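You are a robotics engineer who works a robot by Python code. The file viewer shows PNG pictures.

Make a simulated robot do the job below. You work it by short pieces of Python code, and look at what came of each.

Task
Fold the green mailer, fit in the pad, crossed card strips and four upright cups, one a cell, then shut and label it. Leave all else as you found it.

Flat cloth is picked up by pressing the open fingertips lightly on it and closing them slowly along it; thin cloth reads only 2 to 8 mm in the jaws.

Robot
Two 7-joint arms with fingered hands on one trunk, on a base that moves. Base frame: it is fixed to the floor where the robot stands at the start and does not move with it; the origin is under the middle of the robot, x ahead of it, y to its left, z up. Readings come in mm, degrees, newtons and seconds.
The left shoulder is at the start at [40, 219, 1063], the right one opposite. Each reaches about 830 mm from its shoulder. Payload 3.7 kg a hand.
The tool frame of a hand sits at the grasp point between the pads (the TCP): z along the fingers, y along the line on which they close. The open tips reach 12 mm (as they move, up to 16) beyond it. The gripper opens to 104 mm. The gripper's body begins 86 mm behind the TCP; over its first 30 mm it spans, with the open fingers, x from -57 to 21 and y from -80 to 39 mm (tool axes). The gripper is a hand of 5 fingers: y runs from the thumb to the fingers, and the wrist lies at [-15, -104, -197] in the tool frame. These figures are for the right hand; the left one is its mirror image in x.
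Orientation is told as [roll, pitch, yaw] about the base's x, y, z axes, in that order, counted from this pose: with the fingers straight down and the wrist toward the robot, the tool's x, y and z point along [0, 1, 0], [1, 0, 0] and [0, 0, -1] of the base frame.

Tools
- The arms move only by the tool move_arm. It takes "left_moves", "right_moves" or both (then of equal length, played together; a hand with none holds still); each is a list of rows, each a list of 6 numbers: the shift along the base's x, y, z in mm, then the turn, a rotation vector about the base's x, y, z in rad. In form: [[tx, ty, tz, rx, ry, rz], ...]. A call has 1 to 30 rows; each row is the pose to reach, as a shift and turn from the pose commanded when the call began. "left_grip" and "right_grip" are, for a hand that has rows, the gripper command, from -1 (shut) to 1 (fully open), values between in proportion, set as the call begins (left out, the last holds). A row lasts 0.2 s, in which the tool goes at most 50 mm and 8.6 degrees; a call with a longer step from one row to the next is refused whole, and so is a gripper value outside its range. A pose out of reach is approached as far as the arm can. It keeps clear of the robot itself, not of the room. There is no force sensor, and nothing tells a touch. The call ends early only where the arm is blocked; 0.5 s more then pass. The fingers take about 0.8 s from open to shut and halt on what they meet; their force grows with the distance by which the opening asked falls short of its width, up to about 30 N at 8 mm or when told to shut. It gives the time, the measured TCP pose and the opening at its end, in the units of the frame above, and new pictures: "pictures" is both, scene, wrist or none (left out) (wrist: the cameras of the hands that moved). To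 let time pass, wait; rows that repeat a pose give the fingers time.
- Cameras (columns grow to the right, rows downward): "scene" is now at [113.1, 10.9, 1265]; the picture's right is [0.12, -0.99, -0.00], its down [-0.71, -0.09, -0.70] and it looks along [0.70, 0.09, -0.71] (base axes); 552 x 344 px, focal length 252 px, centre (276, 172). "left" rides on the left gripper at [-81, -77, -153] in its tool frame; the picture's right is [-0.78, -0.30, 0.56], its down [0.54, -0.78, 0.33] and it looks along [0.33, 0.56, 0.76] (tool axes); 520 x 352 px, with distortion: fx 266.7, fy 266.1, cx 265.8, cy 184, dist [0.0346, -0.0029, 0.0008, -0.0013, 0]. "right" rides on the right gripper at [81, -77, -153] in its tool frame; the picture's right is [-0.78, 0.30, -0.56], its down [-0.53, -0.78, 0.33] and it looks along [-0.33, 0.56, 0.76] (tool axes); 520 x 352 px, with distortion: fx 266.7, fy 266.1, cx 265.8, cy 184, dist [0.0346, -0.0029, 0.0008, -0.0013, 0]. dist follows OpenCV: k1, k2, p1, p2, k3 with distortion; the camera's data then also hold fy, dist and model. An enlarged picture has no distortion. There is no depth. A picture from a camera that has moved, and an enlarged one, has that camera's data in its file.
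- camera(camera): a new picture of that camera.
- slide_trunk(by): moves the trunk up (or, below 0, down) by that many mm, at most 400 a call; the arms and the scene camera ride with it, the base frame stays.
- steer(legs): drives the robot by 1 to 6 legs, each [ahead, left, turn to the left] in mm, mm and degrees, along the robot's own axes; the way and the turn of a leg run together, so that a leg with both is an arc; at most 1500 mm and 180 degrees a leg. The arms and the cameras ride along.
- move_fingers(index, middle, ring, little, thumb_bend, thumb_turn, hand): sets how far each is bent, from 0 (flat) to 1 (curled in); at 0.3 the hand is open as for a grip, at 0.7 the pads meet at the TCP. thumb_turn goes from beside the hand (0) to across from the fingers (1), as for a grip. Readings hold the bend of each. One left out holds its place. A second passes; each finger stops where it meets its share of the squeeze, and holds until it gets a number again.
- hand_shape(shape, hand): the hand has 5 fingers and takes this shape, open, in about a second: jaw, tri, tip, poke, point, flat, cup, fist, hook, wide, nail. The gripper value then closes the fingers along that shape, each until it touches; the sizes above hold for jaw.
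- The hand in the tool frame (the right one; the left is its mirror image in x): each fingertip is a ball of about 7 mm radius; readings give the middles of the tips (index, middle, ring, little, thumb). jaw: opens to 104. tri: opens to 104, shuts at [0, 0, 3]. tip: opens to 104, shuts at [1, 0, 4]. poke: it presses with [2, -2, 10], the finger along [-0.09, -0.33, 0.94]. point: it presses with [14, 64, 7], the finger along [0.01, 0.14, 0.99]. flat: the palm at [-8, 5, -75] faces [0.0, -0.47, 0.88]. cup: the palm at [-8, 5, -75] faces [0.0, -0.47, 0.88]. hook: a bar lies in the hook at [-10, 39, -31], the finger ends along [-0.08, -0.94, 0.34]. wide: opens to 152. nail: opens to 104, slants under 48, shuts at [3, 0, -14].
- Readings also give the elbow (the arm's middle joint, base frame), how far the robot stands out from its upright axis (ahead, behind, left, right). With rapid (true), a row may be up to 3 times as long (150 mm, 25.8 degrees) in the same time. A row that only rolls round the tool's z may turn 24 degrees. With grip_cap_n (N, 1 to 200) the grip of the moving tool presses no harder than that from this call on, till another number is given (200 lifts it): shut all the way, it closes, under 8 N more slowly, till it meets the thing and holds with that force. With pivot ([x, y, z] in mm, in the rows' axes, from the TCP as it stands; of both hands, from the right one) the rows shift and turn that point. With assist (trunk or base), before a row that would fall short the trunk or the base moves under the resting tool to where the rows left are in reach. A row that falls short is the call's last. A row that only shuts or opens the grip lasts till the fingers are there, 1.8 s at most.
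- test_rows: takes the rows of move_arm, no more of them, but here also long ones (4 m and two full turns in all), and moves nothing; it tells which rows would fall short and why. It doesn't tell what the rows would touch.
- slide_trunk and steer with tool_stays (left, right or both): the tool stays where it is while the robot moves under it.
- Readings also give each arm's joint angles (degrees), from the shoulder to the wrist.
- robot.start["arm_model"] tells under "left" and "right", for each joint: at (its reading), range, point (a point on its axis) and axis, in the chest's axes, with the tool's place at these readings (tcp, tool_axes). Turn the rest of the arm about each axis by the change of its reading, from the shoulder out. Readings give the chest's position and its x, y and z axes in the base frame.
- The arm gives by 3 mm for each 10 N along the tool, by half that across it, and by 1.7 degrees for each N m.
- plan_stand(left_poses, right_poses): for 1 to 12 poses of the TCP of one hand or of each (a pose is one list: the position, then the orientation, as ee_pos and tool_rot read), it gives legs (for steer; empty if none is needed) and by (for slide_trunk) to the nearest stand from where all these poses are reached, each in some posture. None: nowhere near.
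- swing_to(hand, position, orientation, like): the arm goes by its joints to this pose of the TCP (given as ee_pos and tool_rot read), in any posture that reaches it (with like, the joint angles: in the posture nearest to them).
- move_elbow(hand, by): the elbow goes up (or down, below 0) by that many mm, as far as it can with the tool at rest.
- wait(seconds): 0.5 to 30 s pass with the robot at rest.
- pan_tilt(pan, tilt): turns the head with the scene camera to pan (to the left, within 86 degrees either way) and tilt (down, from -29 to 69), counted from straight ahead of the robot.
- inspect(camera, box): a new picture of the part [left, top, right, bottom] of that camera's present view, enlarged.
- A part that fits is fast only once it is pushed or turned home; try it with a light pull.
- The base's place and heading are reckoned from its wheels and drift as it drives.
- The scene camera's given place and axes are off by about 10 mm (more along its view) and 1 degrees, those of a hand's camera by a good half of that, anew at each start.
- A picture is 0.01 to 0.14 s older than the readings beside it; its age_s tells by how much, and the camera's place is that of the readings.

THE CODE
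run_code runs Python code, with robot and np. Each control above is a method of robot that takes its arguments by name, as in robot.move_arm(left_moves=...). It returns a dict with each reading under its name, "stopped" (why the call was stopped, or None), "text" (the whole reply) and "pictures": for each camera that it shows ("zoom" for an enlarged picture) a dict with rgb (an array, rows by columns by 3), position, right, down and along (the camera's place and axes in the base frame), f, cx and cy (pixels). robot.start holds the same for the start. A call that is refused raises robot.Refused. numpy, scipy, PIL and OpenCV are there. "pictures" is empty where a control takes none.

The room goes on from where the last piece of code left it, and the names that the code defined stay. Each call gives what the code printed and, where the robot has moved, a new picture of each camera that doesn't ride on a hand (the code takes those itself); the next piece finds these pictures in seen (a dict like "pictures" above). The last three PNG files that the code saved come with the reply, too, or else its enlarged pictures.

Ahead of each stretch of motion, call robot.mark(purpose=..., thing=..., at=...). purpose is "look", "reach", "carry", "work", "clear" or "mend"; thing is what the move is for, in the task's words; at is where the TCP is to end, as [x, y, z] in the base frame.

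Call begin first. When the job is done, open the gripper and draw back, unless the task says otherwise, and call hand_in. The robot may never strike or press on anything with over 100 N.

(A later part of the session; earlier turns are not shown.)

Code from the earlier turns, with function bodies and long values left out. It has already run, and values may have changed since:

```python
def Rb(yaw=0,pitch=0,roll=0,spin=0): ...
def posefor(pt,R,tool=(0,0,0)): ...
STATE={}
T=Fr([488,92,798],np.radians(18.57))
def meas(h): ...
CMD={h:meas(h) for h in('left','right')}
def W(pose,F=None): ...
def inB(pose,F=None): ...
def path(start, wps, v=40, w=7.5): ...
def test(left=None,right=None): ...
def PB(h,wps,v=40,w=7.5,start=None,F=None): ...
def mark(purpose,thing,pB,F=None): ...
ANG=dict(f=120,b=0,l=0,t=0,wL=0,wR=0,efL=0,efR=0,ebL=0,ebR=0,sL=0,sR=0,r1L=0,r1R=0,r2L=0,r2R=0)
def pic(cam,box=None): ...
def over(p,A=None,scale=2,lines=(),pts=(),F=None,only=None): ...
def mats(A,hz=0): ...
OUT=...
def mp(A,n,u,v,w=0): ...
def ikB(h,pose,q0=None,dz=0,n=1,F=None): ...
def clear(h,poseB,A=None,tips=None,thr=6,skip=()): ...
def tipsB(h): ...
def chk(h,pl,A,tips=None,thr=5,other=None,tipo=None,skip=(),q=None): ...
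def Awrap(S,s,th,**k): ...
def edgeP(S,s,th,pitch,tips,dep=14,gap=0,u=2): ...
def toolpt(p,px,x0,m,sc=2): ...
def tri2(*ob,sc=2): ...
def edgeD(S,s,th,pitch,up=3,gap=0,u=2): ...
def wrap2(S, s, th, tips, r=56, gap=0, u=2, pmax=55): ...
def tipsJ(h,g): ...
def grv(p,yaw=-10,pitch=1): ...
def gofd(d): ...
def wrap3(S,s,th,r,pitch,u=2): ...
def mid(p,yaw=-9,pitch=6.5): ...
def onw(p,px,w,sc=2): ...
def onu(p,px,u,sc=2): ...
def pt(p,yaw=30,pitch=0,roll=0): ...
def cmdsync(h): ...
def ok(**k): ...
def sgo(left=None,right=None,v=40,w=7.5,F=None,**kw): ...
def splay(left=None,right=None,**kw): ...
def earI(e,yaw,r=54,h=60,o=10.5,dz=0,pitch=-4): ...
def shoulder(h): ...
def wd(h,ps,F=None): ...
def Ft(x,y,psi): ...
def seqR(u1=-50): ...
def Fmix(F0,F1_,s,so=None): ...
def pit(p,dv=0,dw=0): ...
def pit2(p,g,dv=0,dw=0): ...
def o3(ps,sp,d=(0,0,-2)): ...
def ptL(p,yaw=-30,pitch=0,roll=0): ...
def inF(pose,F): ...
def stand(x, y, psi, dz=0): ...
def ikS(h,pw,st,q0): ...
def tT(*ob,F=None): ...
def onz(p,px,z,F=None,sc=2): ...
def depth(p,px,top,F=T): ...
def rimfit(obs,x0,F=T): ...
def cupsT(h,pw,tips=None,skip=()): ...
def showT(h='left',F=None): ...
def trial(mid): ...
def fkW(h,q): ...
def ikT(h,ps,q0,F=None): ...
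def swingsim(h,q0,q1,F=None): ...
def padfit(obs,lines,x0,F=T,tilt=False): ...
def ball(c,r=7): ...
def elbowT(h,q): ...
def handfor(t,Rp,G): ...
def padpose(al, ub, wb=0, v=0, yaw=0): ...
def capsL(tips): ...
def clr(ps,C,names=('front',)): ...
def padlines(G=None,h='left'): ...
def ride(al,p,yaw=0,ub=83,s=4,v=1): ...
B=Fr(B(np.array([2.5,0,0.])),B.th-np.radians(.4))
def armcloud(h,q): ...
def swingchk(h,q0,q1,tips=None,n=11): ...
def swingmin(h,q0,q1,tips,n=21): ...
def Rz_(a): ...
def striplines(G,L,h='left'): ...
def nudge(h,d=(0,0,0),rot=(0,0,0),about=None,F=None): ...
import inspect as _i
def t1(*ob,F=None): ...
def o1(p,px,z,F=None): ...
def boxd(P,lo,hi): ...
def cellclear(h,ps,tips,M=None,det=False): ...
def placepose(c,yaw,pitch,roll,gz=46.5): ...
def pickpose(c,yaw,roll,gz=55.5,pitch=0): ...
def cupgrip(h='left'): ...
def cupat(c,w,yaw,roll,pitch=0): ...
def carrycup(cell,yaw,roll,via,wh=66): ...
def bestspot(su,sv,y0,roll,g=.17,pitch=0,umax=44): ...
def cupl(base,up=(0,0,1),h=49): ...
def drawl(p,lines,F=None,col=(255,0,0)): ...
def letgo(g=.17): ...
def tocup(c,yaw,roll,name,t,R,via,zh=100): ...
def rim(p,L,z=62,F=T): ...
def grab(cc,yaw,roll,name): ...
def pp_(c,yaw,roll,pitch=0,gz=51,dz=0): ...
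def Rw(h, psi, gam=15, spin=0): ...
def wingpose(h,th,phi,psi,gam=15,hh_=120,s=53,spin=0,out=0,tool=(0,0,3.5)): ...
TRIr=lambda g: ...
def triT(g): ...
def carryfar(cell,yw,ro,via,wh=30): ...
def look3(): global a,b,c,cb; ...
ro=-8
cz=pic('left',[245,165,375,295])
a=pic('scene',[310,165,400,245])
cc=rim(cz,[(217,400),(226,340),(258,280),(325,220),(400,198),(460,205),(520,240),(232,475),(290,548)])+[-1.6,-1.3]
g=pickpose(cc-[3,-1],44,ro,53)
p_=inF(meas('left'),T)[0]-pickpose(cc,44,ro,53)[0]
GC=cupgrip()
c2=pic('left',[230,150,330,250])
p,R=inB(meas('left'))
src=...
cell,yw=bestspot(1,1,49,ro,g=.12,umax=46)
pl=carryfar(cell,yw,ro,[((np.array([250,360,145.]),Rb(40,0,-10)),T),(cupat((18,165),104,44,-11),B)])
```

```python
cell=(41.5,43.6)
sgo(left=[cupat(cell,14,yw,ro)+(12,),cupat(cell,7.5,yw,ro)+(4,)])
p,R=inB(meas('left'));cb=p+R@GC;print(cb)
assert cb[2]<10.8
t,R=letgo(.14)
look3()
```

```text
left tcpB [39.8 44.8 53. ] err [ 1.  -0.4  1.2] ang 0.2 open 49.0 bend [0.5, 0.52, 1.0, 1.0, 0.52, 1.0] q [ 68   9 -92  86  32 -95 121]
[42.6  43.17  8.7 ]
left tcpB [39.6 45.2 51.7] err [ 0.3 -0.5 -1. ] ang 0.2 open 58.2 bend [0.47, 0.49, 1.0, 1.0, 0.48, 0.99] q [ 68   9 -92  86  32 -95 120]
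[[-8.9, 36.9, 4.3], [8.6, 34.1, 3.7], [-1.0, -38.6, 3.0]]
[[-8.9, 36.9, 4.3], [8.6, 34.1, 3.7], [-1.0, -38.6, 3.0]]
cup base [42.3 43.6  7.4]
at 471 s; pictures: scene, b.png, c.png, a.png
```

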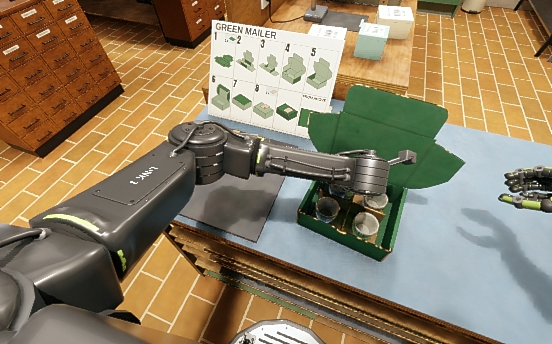

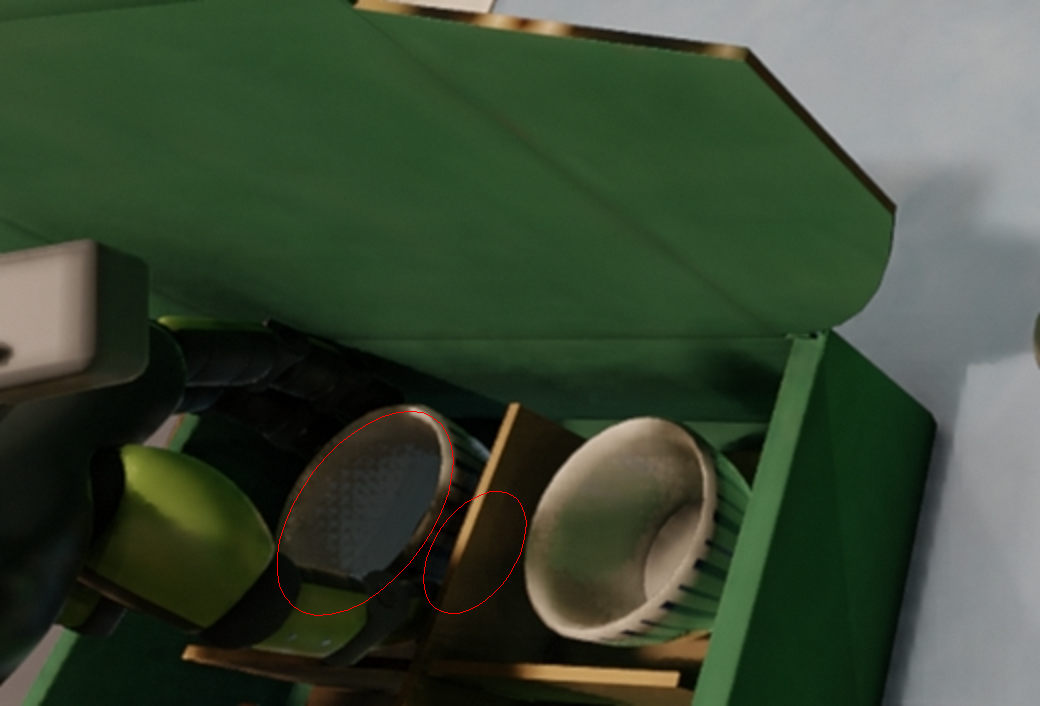

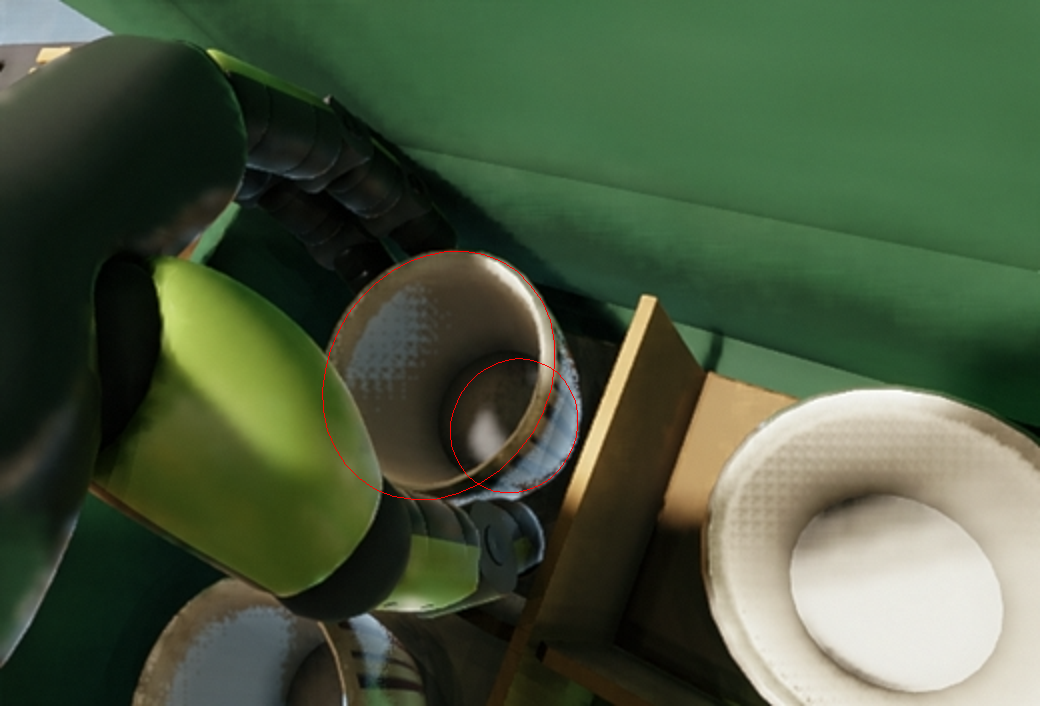

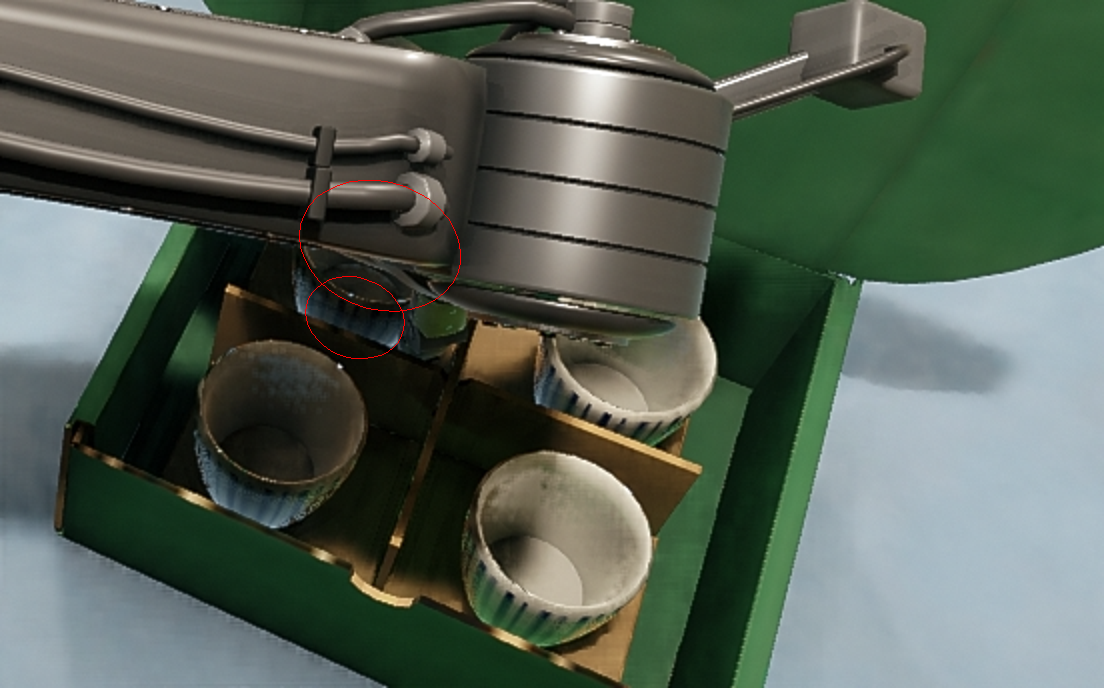

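```python
def tuckpose(al,p,d=57,v=0,phi=None,yaw=0,out=0,tool=(0,0,3.5),roll=0):
    A=dict(ANG);A['t']=al
    if phi is not None: A['l']=phi+(90-ANG['b'])
    return posefor(mp(A,'tuck',333+d,v,-1.25-out),Rb(yaw,p,roll),tool)
ps0=tuckpose(0,20,v=5);print(ps0[0])
pl0=PB('left',[(t+[0,0,8],R,8),(t+[-1,0,24],R,20),(t+[-10,0,60],R,30)])
pre=(ps0[0]-ps0[1][:,2]*36,ps0[1])
pl1=path(pl0[-1],[W(x,B) for x in [(np.array([5,35,190.]),Rb(32,4,-7)),(np.array([12,18,290.]),Rb(12,12,-3)),(np.array([42,8,338.]),Rb(3,18,0))]]+[W(pre,B)+(25,)],44,7.8)
q=chk('left',pl0,ANG,None,1);q=chk('left',pl1,ANG,triT(-.1),12,q=q)
for al,p_ in((0,20),(30,36),(60,52),(90,69),(112,82)):
    ps=tuckpose(al,p_,v=5);q,e=ikB('left',ps,q);A=dict(ANG);A['t']=al
    print(al,ps[0].round(),q.round(),round(e,1),wd('left',ps),clear('left',ps,A,triT(-.95),8),elbowT('left',q))
```

```text
[ 75.97   5.   306.85]
left 4 end q [  72.   10.  -88.   93.   37. -102.  120.]
left 7 end q [ 96.  15. -81. 103.  42. -87.  78.]
0 [ 76.   5. 307.] [ 93.  15. -84. 102.  38. -84.  79.] 0.0 418 ['tuck-f0 0', 'tuck-f1 3', 'tuck-t0 -2', 'tuck-t1 -0', 'tuck-t4 -1'] [ 54. 348. 429.]
30 [ 47.   5. 298.] [ 90.  18. -92. 116.  16. -90.  92.] 0.0 358 ['tuck-f0 4', 'tuck-f1 6', 'tuck-t0 -2', 'tuck-t1 -0', 'tuck-t4 -0'] [ 52. 361. 410.]
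60 [ 25.   5. 277.] [  85.   16. -104.  121.  -10.  -98.  101.] 0.3 335 ['tuck-f0 7', 'tuck-t0 -2', 'tuck-t1 -0', 'tuck-t4 -0'] [ 51. 355. 378.]
90 [ 18.   5. 247.] [  78.   13. -117.  114.  -36. -106.  108.] 0.3 366 ['tuck-t0 -3', 'tuck-t1 -1', 'tuck-t4 -1', 'tuck-th 6'] [ 48. 336. 340.]
112 [ 22.   5. 225.] [  73.    9. -124.  101.  -50. -110.  115.] 0.0 418 ['tuck-t0 -3', 'tuck-t1 -2', 'tuck-t4 -2', 'tuck-th 4'] [ 43. 316. 311.]
at 471 s; pictures: none, as the robot has not moved
```

```python
def arcT(a0,a1,pf,n,**k): return [W(tuckpose(a,pf(a),**k),B) for a in np.linspace(a0,a1,n+1)[1:]]
pf=lambda a: 15+a*(78-15)/112
ps0=tuckpose(0,15,v=5);pre=(ps0[0]-ps0[1][:,2]*36,ps0[1])
pl1=path(pl0[-1],[W(x,B) for x in [(np.array([5,35,190.]),Rb(32,4,-7)),(np.array([12,18,290.]),Rb(12,10,-3)),(np.array([38,8,338.]),Rb(3,14,0))]]+[W(pre,B)+(25,)],44,7.8)
print(test(left=pl0+pl1+[W(ps0,B)]+arcT(0,112,pf,10,v=5))[:300])
q=chk('left',pl0,ANG,None,1);q=chk('left',pl1,ANG,triT(-.1),12,q=q);print(pre[0])
```

```text
every row is in reach
left fingertips at the last pose, as now bent (base frame): [[681.0, 176.0, 1063.0], [677.0, 193.0, 1060.0], [600.0, 195.0, 1036.0], [593.0, 206.0, 1036.0], [663.0, 180.0, 990.0]]
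left 4 end q [  72.   10.  -88.   93.   37. -102.  120.]
left 8 end q [ 96.  14. -79.  98.  48. -87.  73.]
[ 66.95   5.   341.72]
at 471 s; pictures: scene
```

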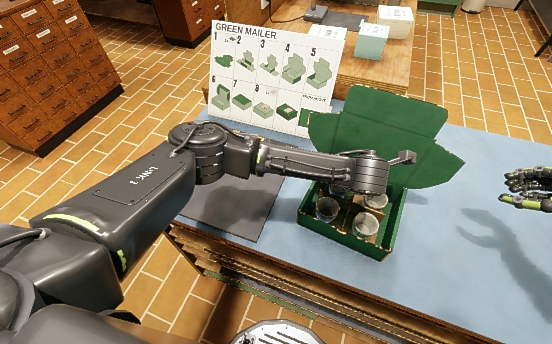

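```python
splay(left=pl0)
mark('reach','the lid\'s tuck flap',ps0[0])
splay(left=pl1,lg=-.1)
a=pic('scene',[290,70,480,270]);over(a,ANG).save('a.png')
c=pic('left');over(c,ANG).save('c.png')
b=pic('right');over(b,ANG).save('b.png')
print(tipsB('left'))
```

```text
left tcpB [ 28.8  43.5 113.3] err [-0.4 -2.2  0.6] ang 0.2 open 60.4 bend [0.47, 0.47, 0.96, 0.97, 0.47, 1.0] q [  73   11  -88   94   37 -102  120]
left tcpB [ 65.3   3.4 342.4] err [-1.6 -1.6  0.7] ang 0.2 open 46.7 bend [0.52, 0.52, 0.95, 0.96, 0.51, 1.0] q [ 96  14 -79  99  48 -88  74]
[[ 95.   -5.8 346. ]
 [ 96.1  11.3 346.6]
 [ 44.5  28.9 393.7]
 [ 42.3  39.7 399.2]
 [ 36.    4.1 330.8]]
at 475 s; pictures: scene, a.png, c.png, b.png
```

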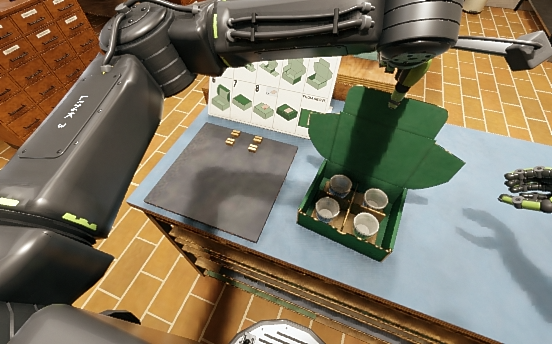

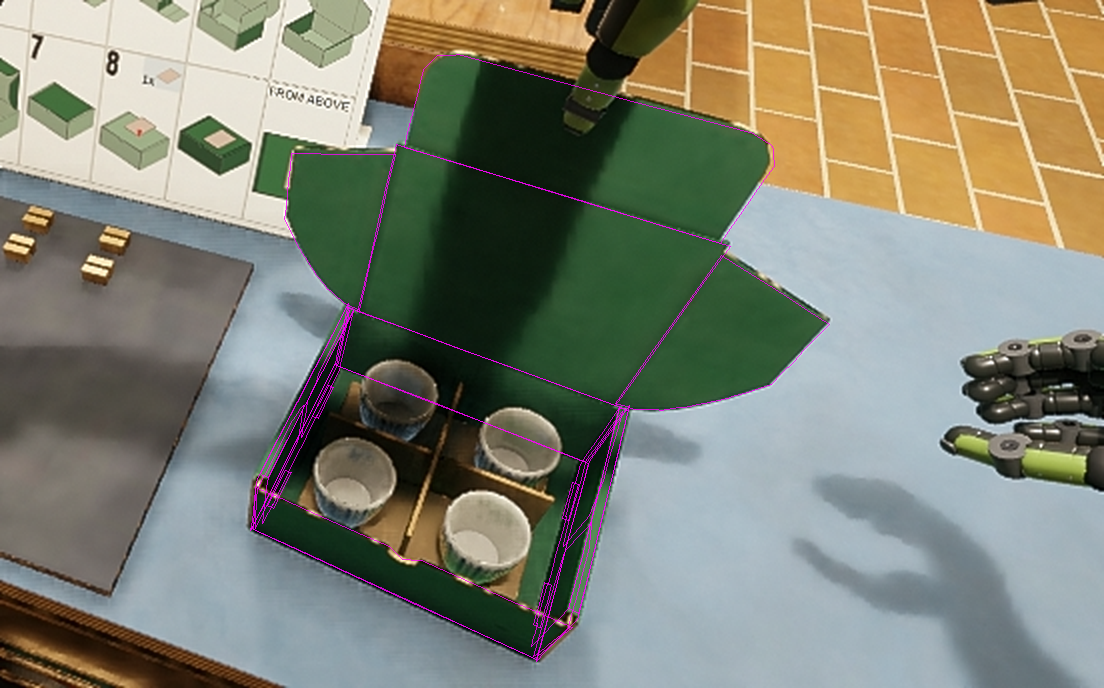

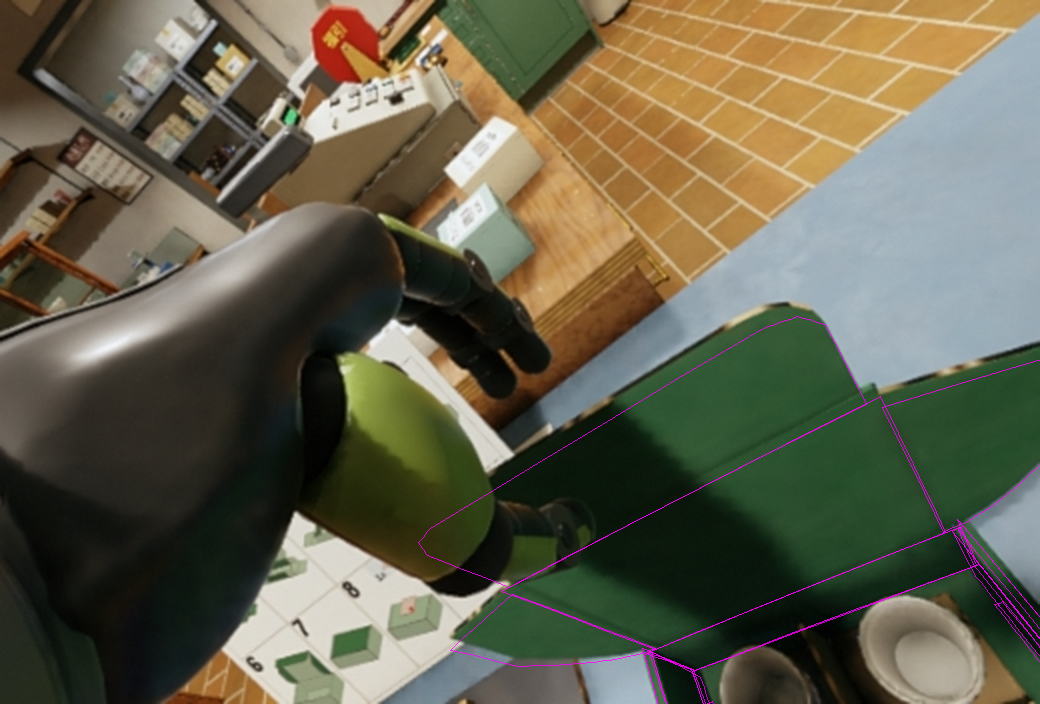

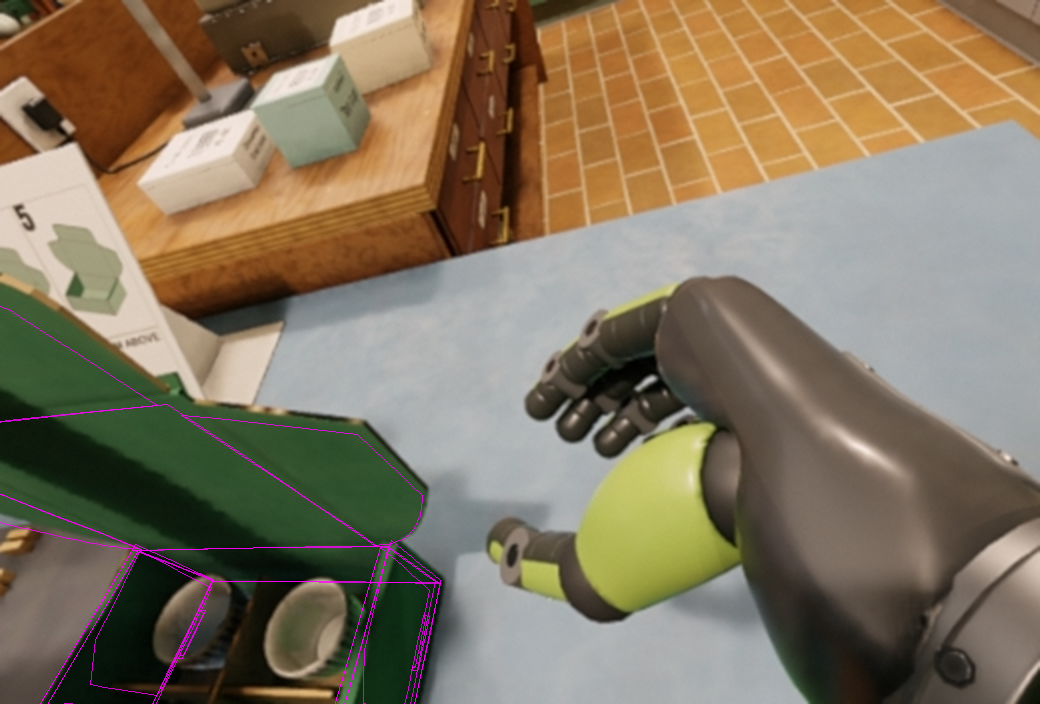

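```python
print('wingR top',tT((a,(829,321)),(b,(366,421)),F=B),mp(ANG,'wingR',300,-165).round(1))
print('wingR low',tT((a,(771,385)),(b,(428,488)),F=B),mp(ANG,'wingR',237.5,-165).round(1))
print('lid R',tT((a,(732,243)),(b,(178,375)),(c,(875,385)),F=B),tT((b,(178,375)),(c,(875,385)),F=B),mp(ANG,'lid',333,-97.5).round(1))
print('wingL top',tT((a,(293,150)),(c,(453,636)),F=B),mp(ANG,'wingL',300,165).round(1))
cz=pic('left',[330,130,470,230]);az=pic('scene',[400,90,460,150]);bz=pic('right',[0,120,130,230])
for n,p_ in(('c',cz),('a',az),('b',bz)): over(p_,ANG).save(n+'.png')
```

```text
wingR top (array([  85.8, -165.8,  211.3]), [1.1, 1.1]) [  79.  -165.   213.6]
wingR low (array([  85.6, -166. ,  148.2]), [1.3, 1.3]) [  81.1 -165.   151.1]
lid R (array([ 85.9, -98.8, 246.8]), [3.3, 5.4, 2.1]) (array([ 86.1, -99.2, 249.3]), [3.6, 3.6]) [ 77.9 -97.5 246.6]
wingL top (array([ 88.9, 167.7, 208.4]), [0.1, 0.1]) [ 79.  165.  213.6]
at 475 s; pictures: c.png, a.png, b.png
```

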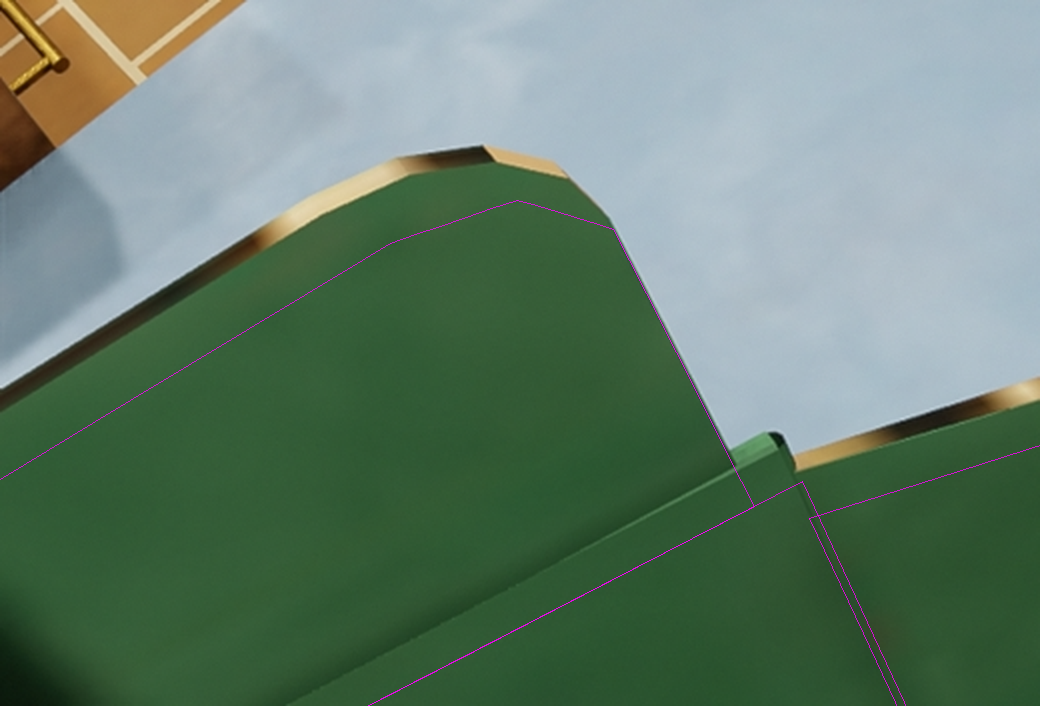

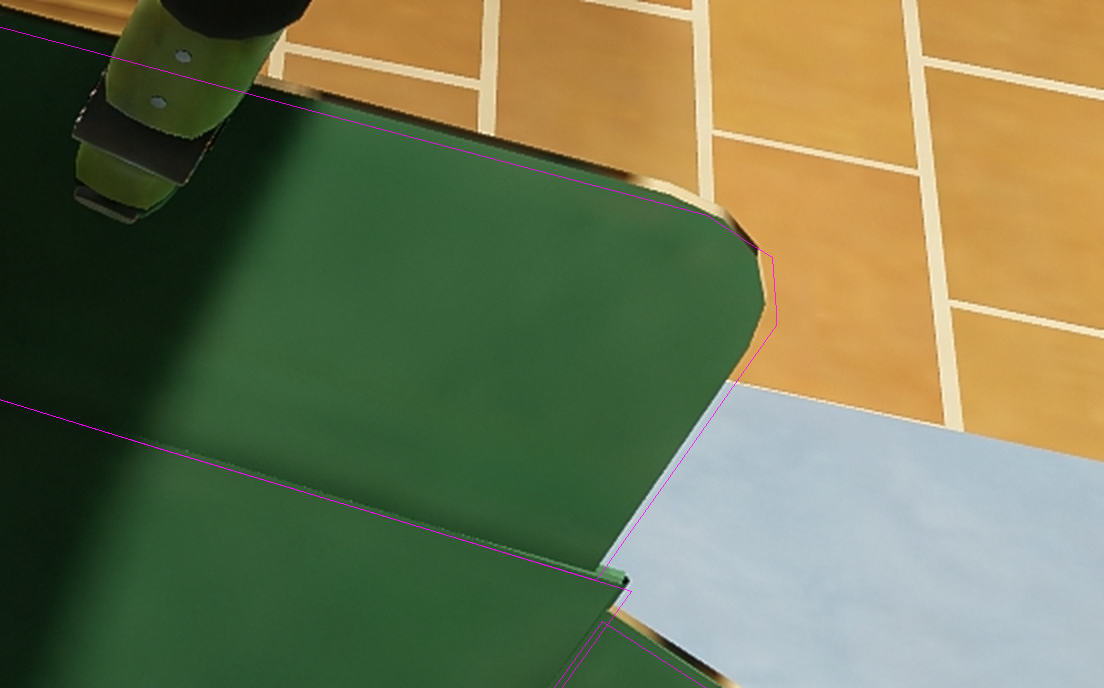

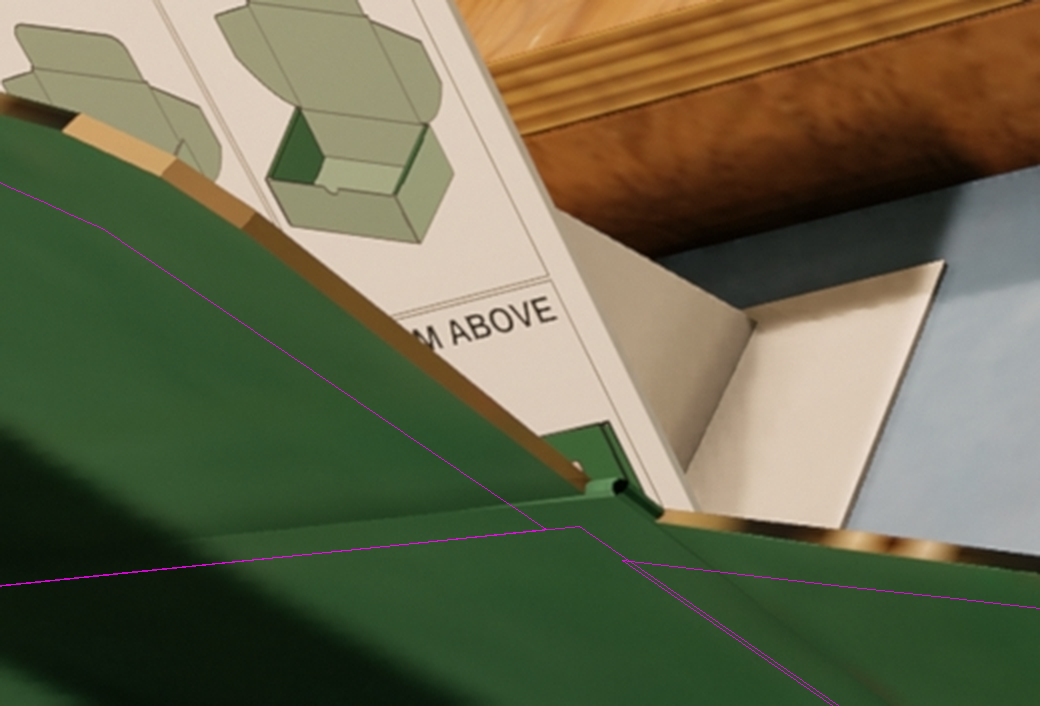

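```python
print(tT((az,(624,584)),(cz,(773,447)),(bz,(617,493)),F=B),tT((az,(624,584)),(bz,(617,493)),F=B),tT((az,(624,584)),(cz,(773,447)),F=B))
print('tuck corner',tT((az,(757,254)),(cz,(497,162)),(bz,(63,132)),F=B),tT((az,(764,303)),(cz,(568,178)),(bz,(162,175)),F=B))
ANG['b']=90.0
for n,p_ in(('c',c),('a',a),('b',b)): over(p_,ANG).save(n+'.png')
```

```text
(array([ 84.4, -97.4, 243.9]), [1.2, 0.7, 0.7]) (array([ 84.1, -97.2, 243.8]), [0.9, 0.9]) (array([ 87.6, -98.3, 239.8]), [0.0, 0.0])
tuck corner (array([ 84.6, -86.5, 309.6]), [1.1, 0.9, 0.4]) (array([ 84.6, -91.3, 302.1]), [1.3, 0.9, 0.6])
at 475 s; pictures: c.png, a.png, b.png
```

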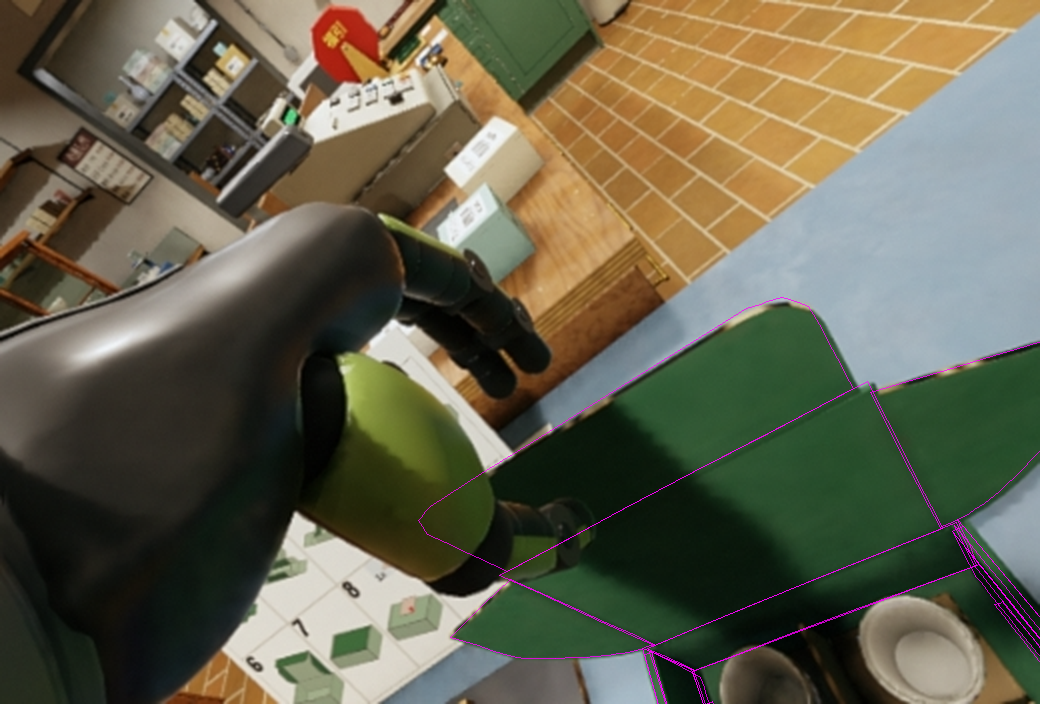

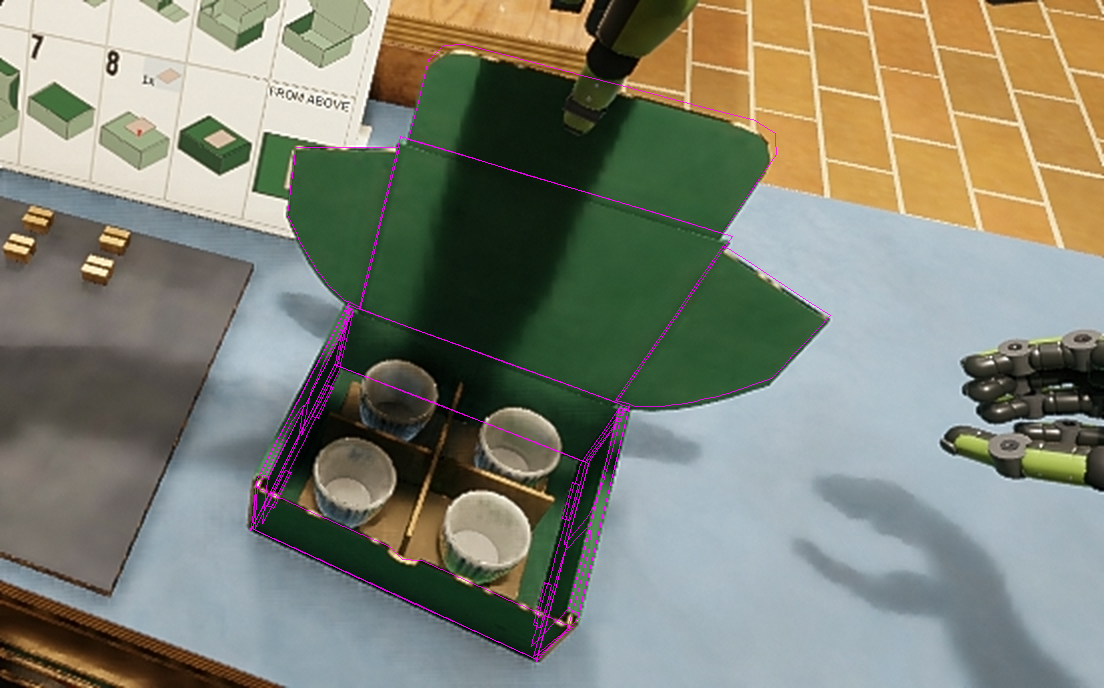

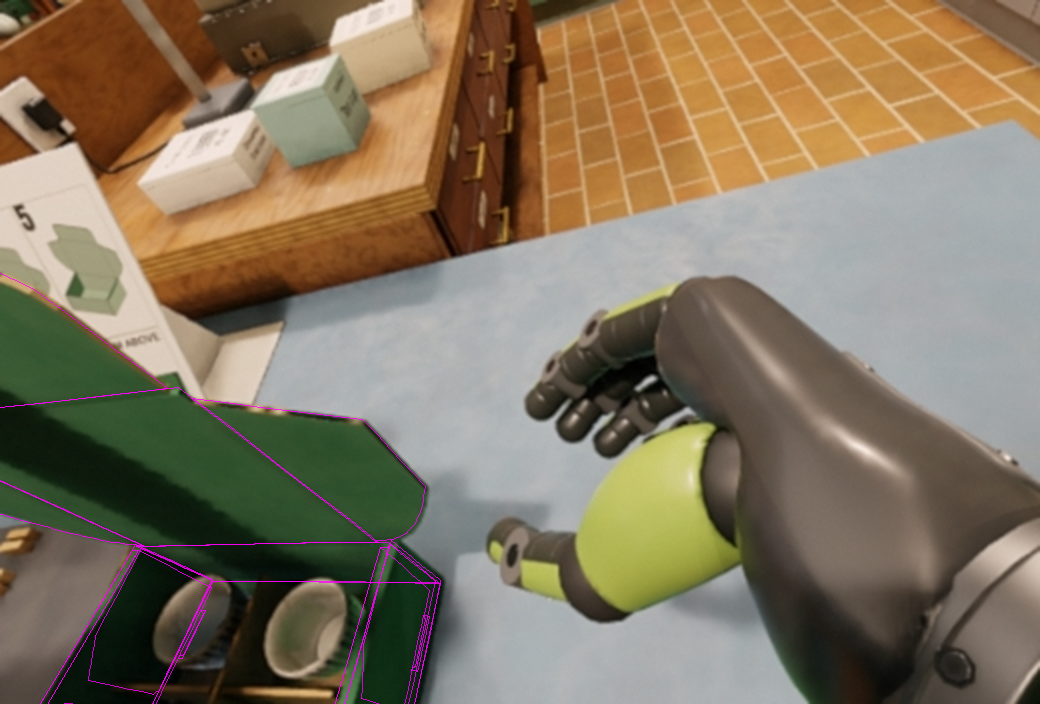

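```python
exec(_i.getsource(mats).replace("hinge((333,0,hz)","hinge((330.5,0,hz)"))
OUT['tuck']=[[330.5,-92],[330.5,92],[388,92],[396,86.5],[400,75],[400,-75],[396,-86.5],[388,-92]]
OUT['lid']=[[165,-97.5],[165,97.5],[330.5,97.5],[330.5,-97.5]]
ANG['b']=90.3
def tuckpose(al,p,d=54,v=0,phi=None,yaw=0,out=0,tool=(0,0,3.5),roll=0):
    A=dict(ANG);A['t']=al
    if phi is not None: A['l']=phi+(90-ANG['b'])
    return posefor(mp(A,'tuck',330.5+d,v,-1.25-out),Rb(yaw,p,roll),tool)
ps0=tuckpose(0,15,v=5);print(ps0[0])
mark('reach','the lid\'s tuck flap',ps0[0])
sgo(left=[(ps0[0]+[-5,0,22],ps0[1],20),ps0+(14,)])
splay(left=[CMD['left']],lg=-1,grip_cap_n=20)
print(tipsB('left'))
c=pic('left',[230,130,400,280]);over(c,ANG).save('c.png')
```

```text
[ 85.08   5.   301.58]
left tcpB [ 84.6   1.7 302.8] err [-0.4 -3.3  1.2] ang 0.2 open 46.7 bend [0.52, 0.52, 0.95, 0.96, 0.51, 1.0] q [ 92  14 -81  97  43 -84  74]
left tcpB [ 84.7   1.9 302.9] err [-0.4 -3.1  1.3] ang 0.2 open 0.0 bend [0.71, 0.71, 0.95, 0.97, 0.68, 1.0] q [ 92  14 -81  97  43 -84  74]
[[ 90.2  -7.2 300.7]
 [ 89.9   9.9 300.3]
 [ 63.9  26.7 356.3]
 [ 61.1  38.  360.5]
 [ 76.5   2.6 297.8]]
at 478 s; pictures: scene, c.png
```

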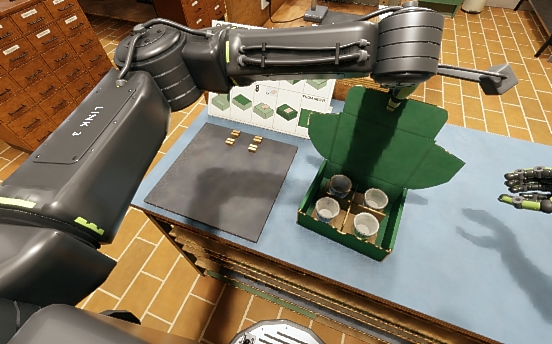

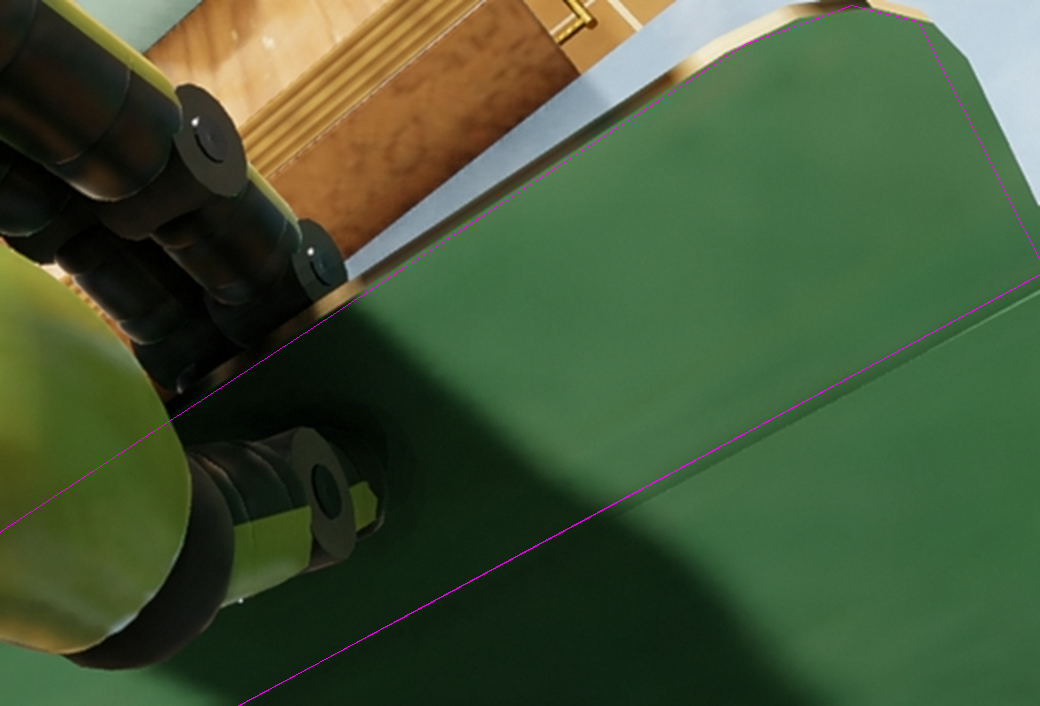

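```python
mark('work','crease the lid\'s tuck flap',tuckpose(112,78,v=3)[0])
splay(left=arcT(0,64,pf,7,v=3,d=55))
print(tipsB('left'))
A=dict(ANG);A['t']=64
a=pic('scene',[290,70,480,270]);over(a,A,only=['lid','tuck','wing','front']).save('a.png')
c=pic('left');over(c,A,only=['lid','tuck','wing','front']).save('c.png')
b=pic('right');over(b,A,only=['lid','tuck','wing','front']).save('b.png')
```

```text
left tcpB [ 30.9   2.  283.4] err [-2.4 -1.  12. ] ang 1.4 open 0.0 bend [0.68, 0.67, 1.0, 1.0, 0.7, 1.0] q [  85   16 -103  120  -10  -98  100]
[[ 39.7  -6.  288.5]
 [ 40.4  10.5 286. ]
 [-24.4  28.3 319.4]
 [-28.3  39.4 322.8]
 [ 30.1   3.4 281.4]]
at 480 s; pictures: scene, a.png, c.png, b.png
```

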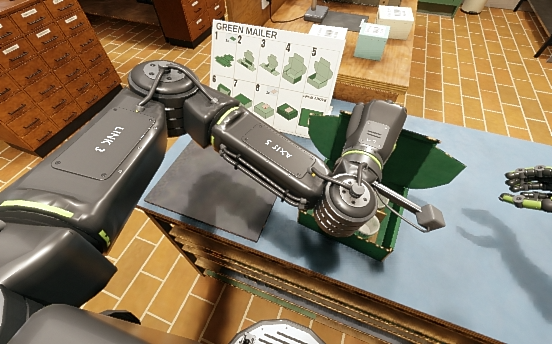

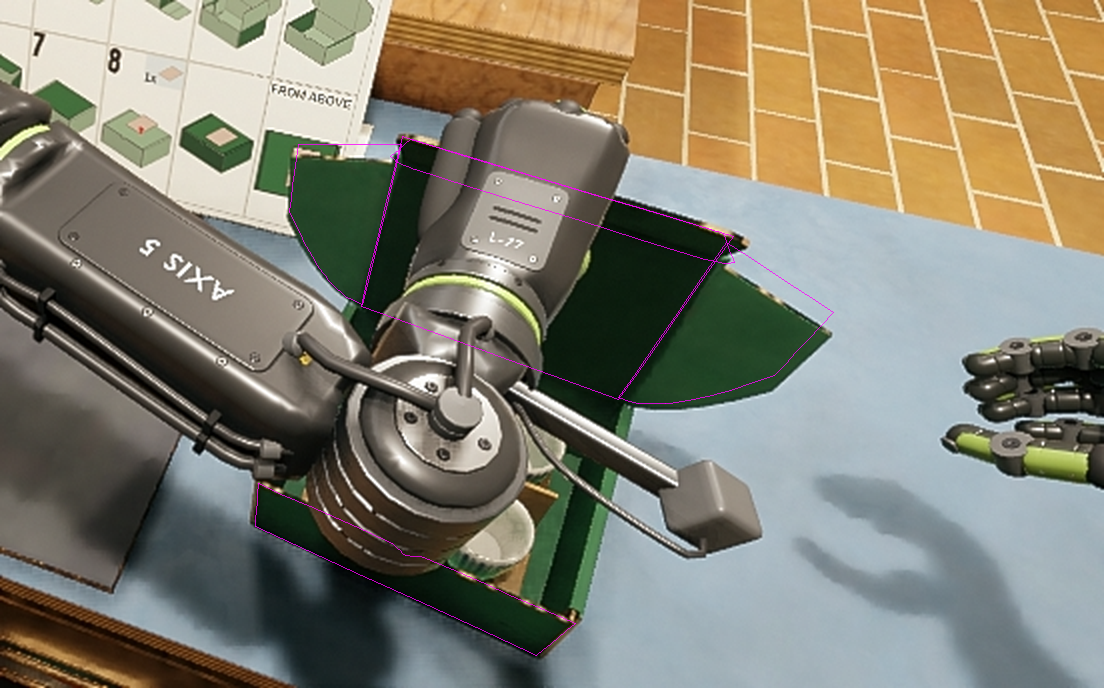

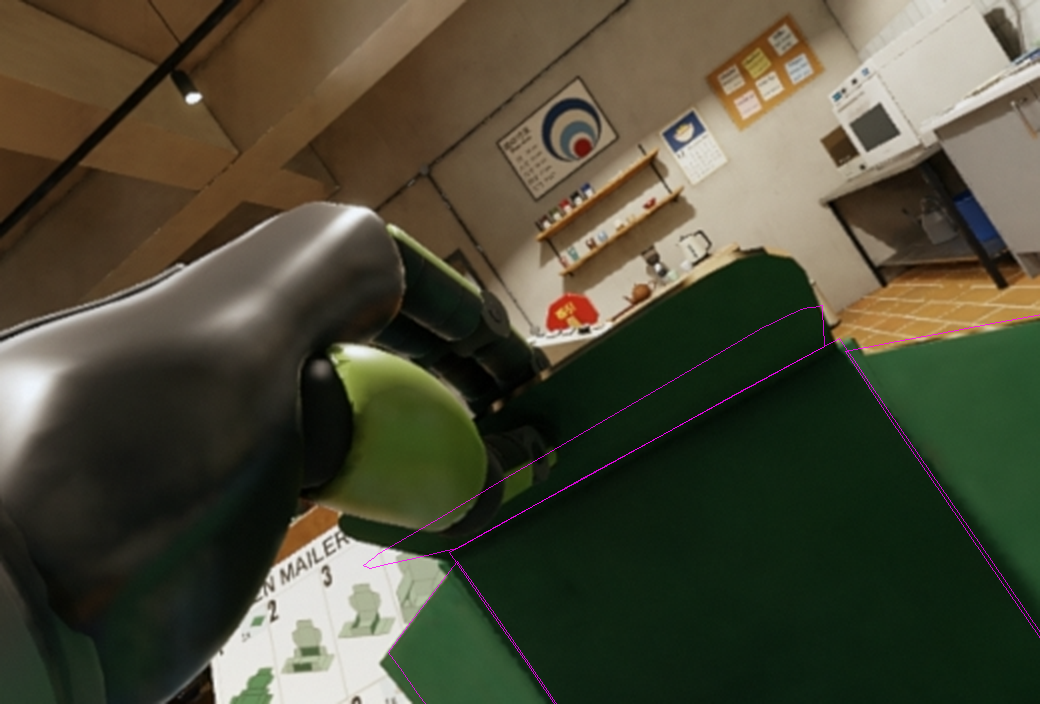

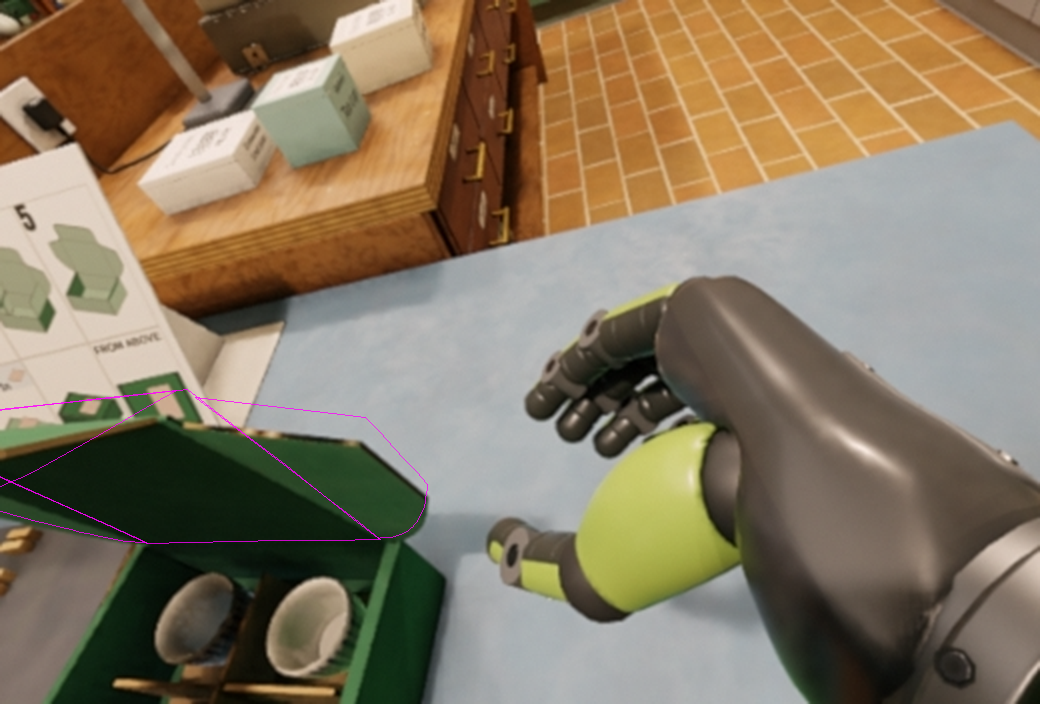

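```python
print(STATE.get('text','')[:2500])
print(test(left=[CMD['left']])[:400])
print(np.array(STATE['left_fingertips']))
```

```text
clock: 479.8
left_ee_pos: [677.4, 181.3, 1085.8]
left_tool_rot: [-0.9, -52.3, 11.0]
left_opening: 0.0
left_shape: tri
left_bend: [0.68, 0.67, 1.0, 1.0, 0.7, 1.0]
left_fingertips: [[-8.1, 9.3, 3.9], [8.5, 7.9, 5.8], [25.8, -5.2, -66.0], [36.8, -4.8, -71.2], [1.4, -2.1, 0.6]]
left_joint angles: [84.7, 16.0, -102.8, 120.3, -9.7, -97.5, 100.3]
left_elbow: [422.8, 445.7, 1178.6]
right_ee_pos: [749.0, -56.1, 1012.3]
right_tool_rot: [52.3, -0.2, -1.3]
right_opening: 39.1
right_shape: jaw
right_bend: [0.55, 0.55, 0.55, 0.55, 0.54, 1.0]
right_fingertips: [[5.6, 26.6, 3.7], [-10.5, 26.3, 4.1], [-27.6, 27.1, 0.0], [-41.8, 27.5, -11.9], [0.1, -27.0, 3.3]]
right_joint angles: [74.6, 84.8, -90.9, 113.8, 70.0, -15.4, 78.3]
right_elbow: [438.4, -416.6, 1195.4]
left joints allow a turn about the tool's z of: [170.0, -70.0]
trunk travel left (down, up): [-448.0, 24.0]
robot x, y, heading: [187.6, 61.9, 18.6]
stands out: [546.0, 311.0, 352.0, 598.0]
chest position: [186.7, 59.1, 1208.6]
chest axes: [[0.9477, 0.3192, 0.0005], [-0.3192, 0.9477, 0.0006], [-0.0003, -0.0007, 1.0]]
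head pan, tilt: [20.1, 52.0]
every row is in reach
left fingertips at the last pose, as now bent (base frame): [[689.0, 176.0, 1078.0], [688.0, 192.0, 1076.0], [622.0, 198.0, 1111.0], [616.0, 208.0, 1115.0], [678.0, 183.0, 1070.0]]
[[ -8.1   9.3   3.9]
 [  8.5   7.9   5.8]
 [ 25.8  -5.2 -66. ]
 [ 36.8  -4.8 -71.2]
 [  1.4  -2.1   0.6]]
at 480 s; pictures: scene
```

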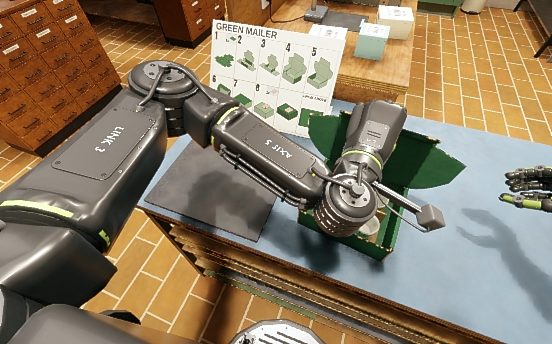

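```python
splay(left=arcT(64,94,pf,4,v=3,d=55))
print(tipsB('left'),np.array(STATE['left_fingertips'])[[0,1,4]])
A=dict(ANG);A['t']=85
a=pic('scene',[290,70,480,270]);over(a,A,only=['lid','tuck','wing','front']).save('a.png')
c=pic('left');over(c,A,only=['lid','tuck','wing','front']).save('c.png')
b=pic('right');over(b,A,only=['lid','tuck','wing','front']).save('b.png')
```

```text
left tcpB [ 26.5   2.  249.1] err [-0.3 -1.   6.5] ang 1.2 open 0.0 bend [0.7, 0.68, 1.0, 1.0, 0.69, 1.0] q [  76   14 -114  113  -38 -102  106]
[[ 32.2  -6.1 253.8]
 [ 34.8  10.6 254.3]
 [-37.   27.4 269.5]
 [-41.7  39.  269.8]
 [ 26.2   2.  242. ]] [[-8.2  6.3  3.6]
 [ 8.5  7.9  5.8]
 [ 0.  -6.8  2.2]]
at 481 s; pictures: scene, a.png, c.png, b.png
```

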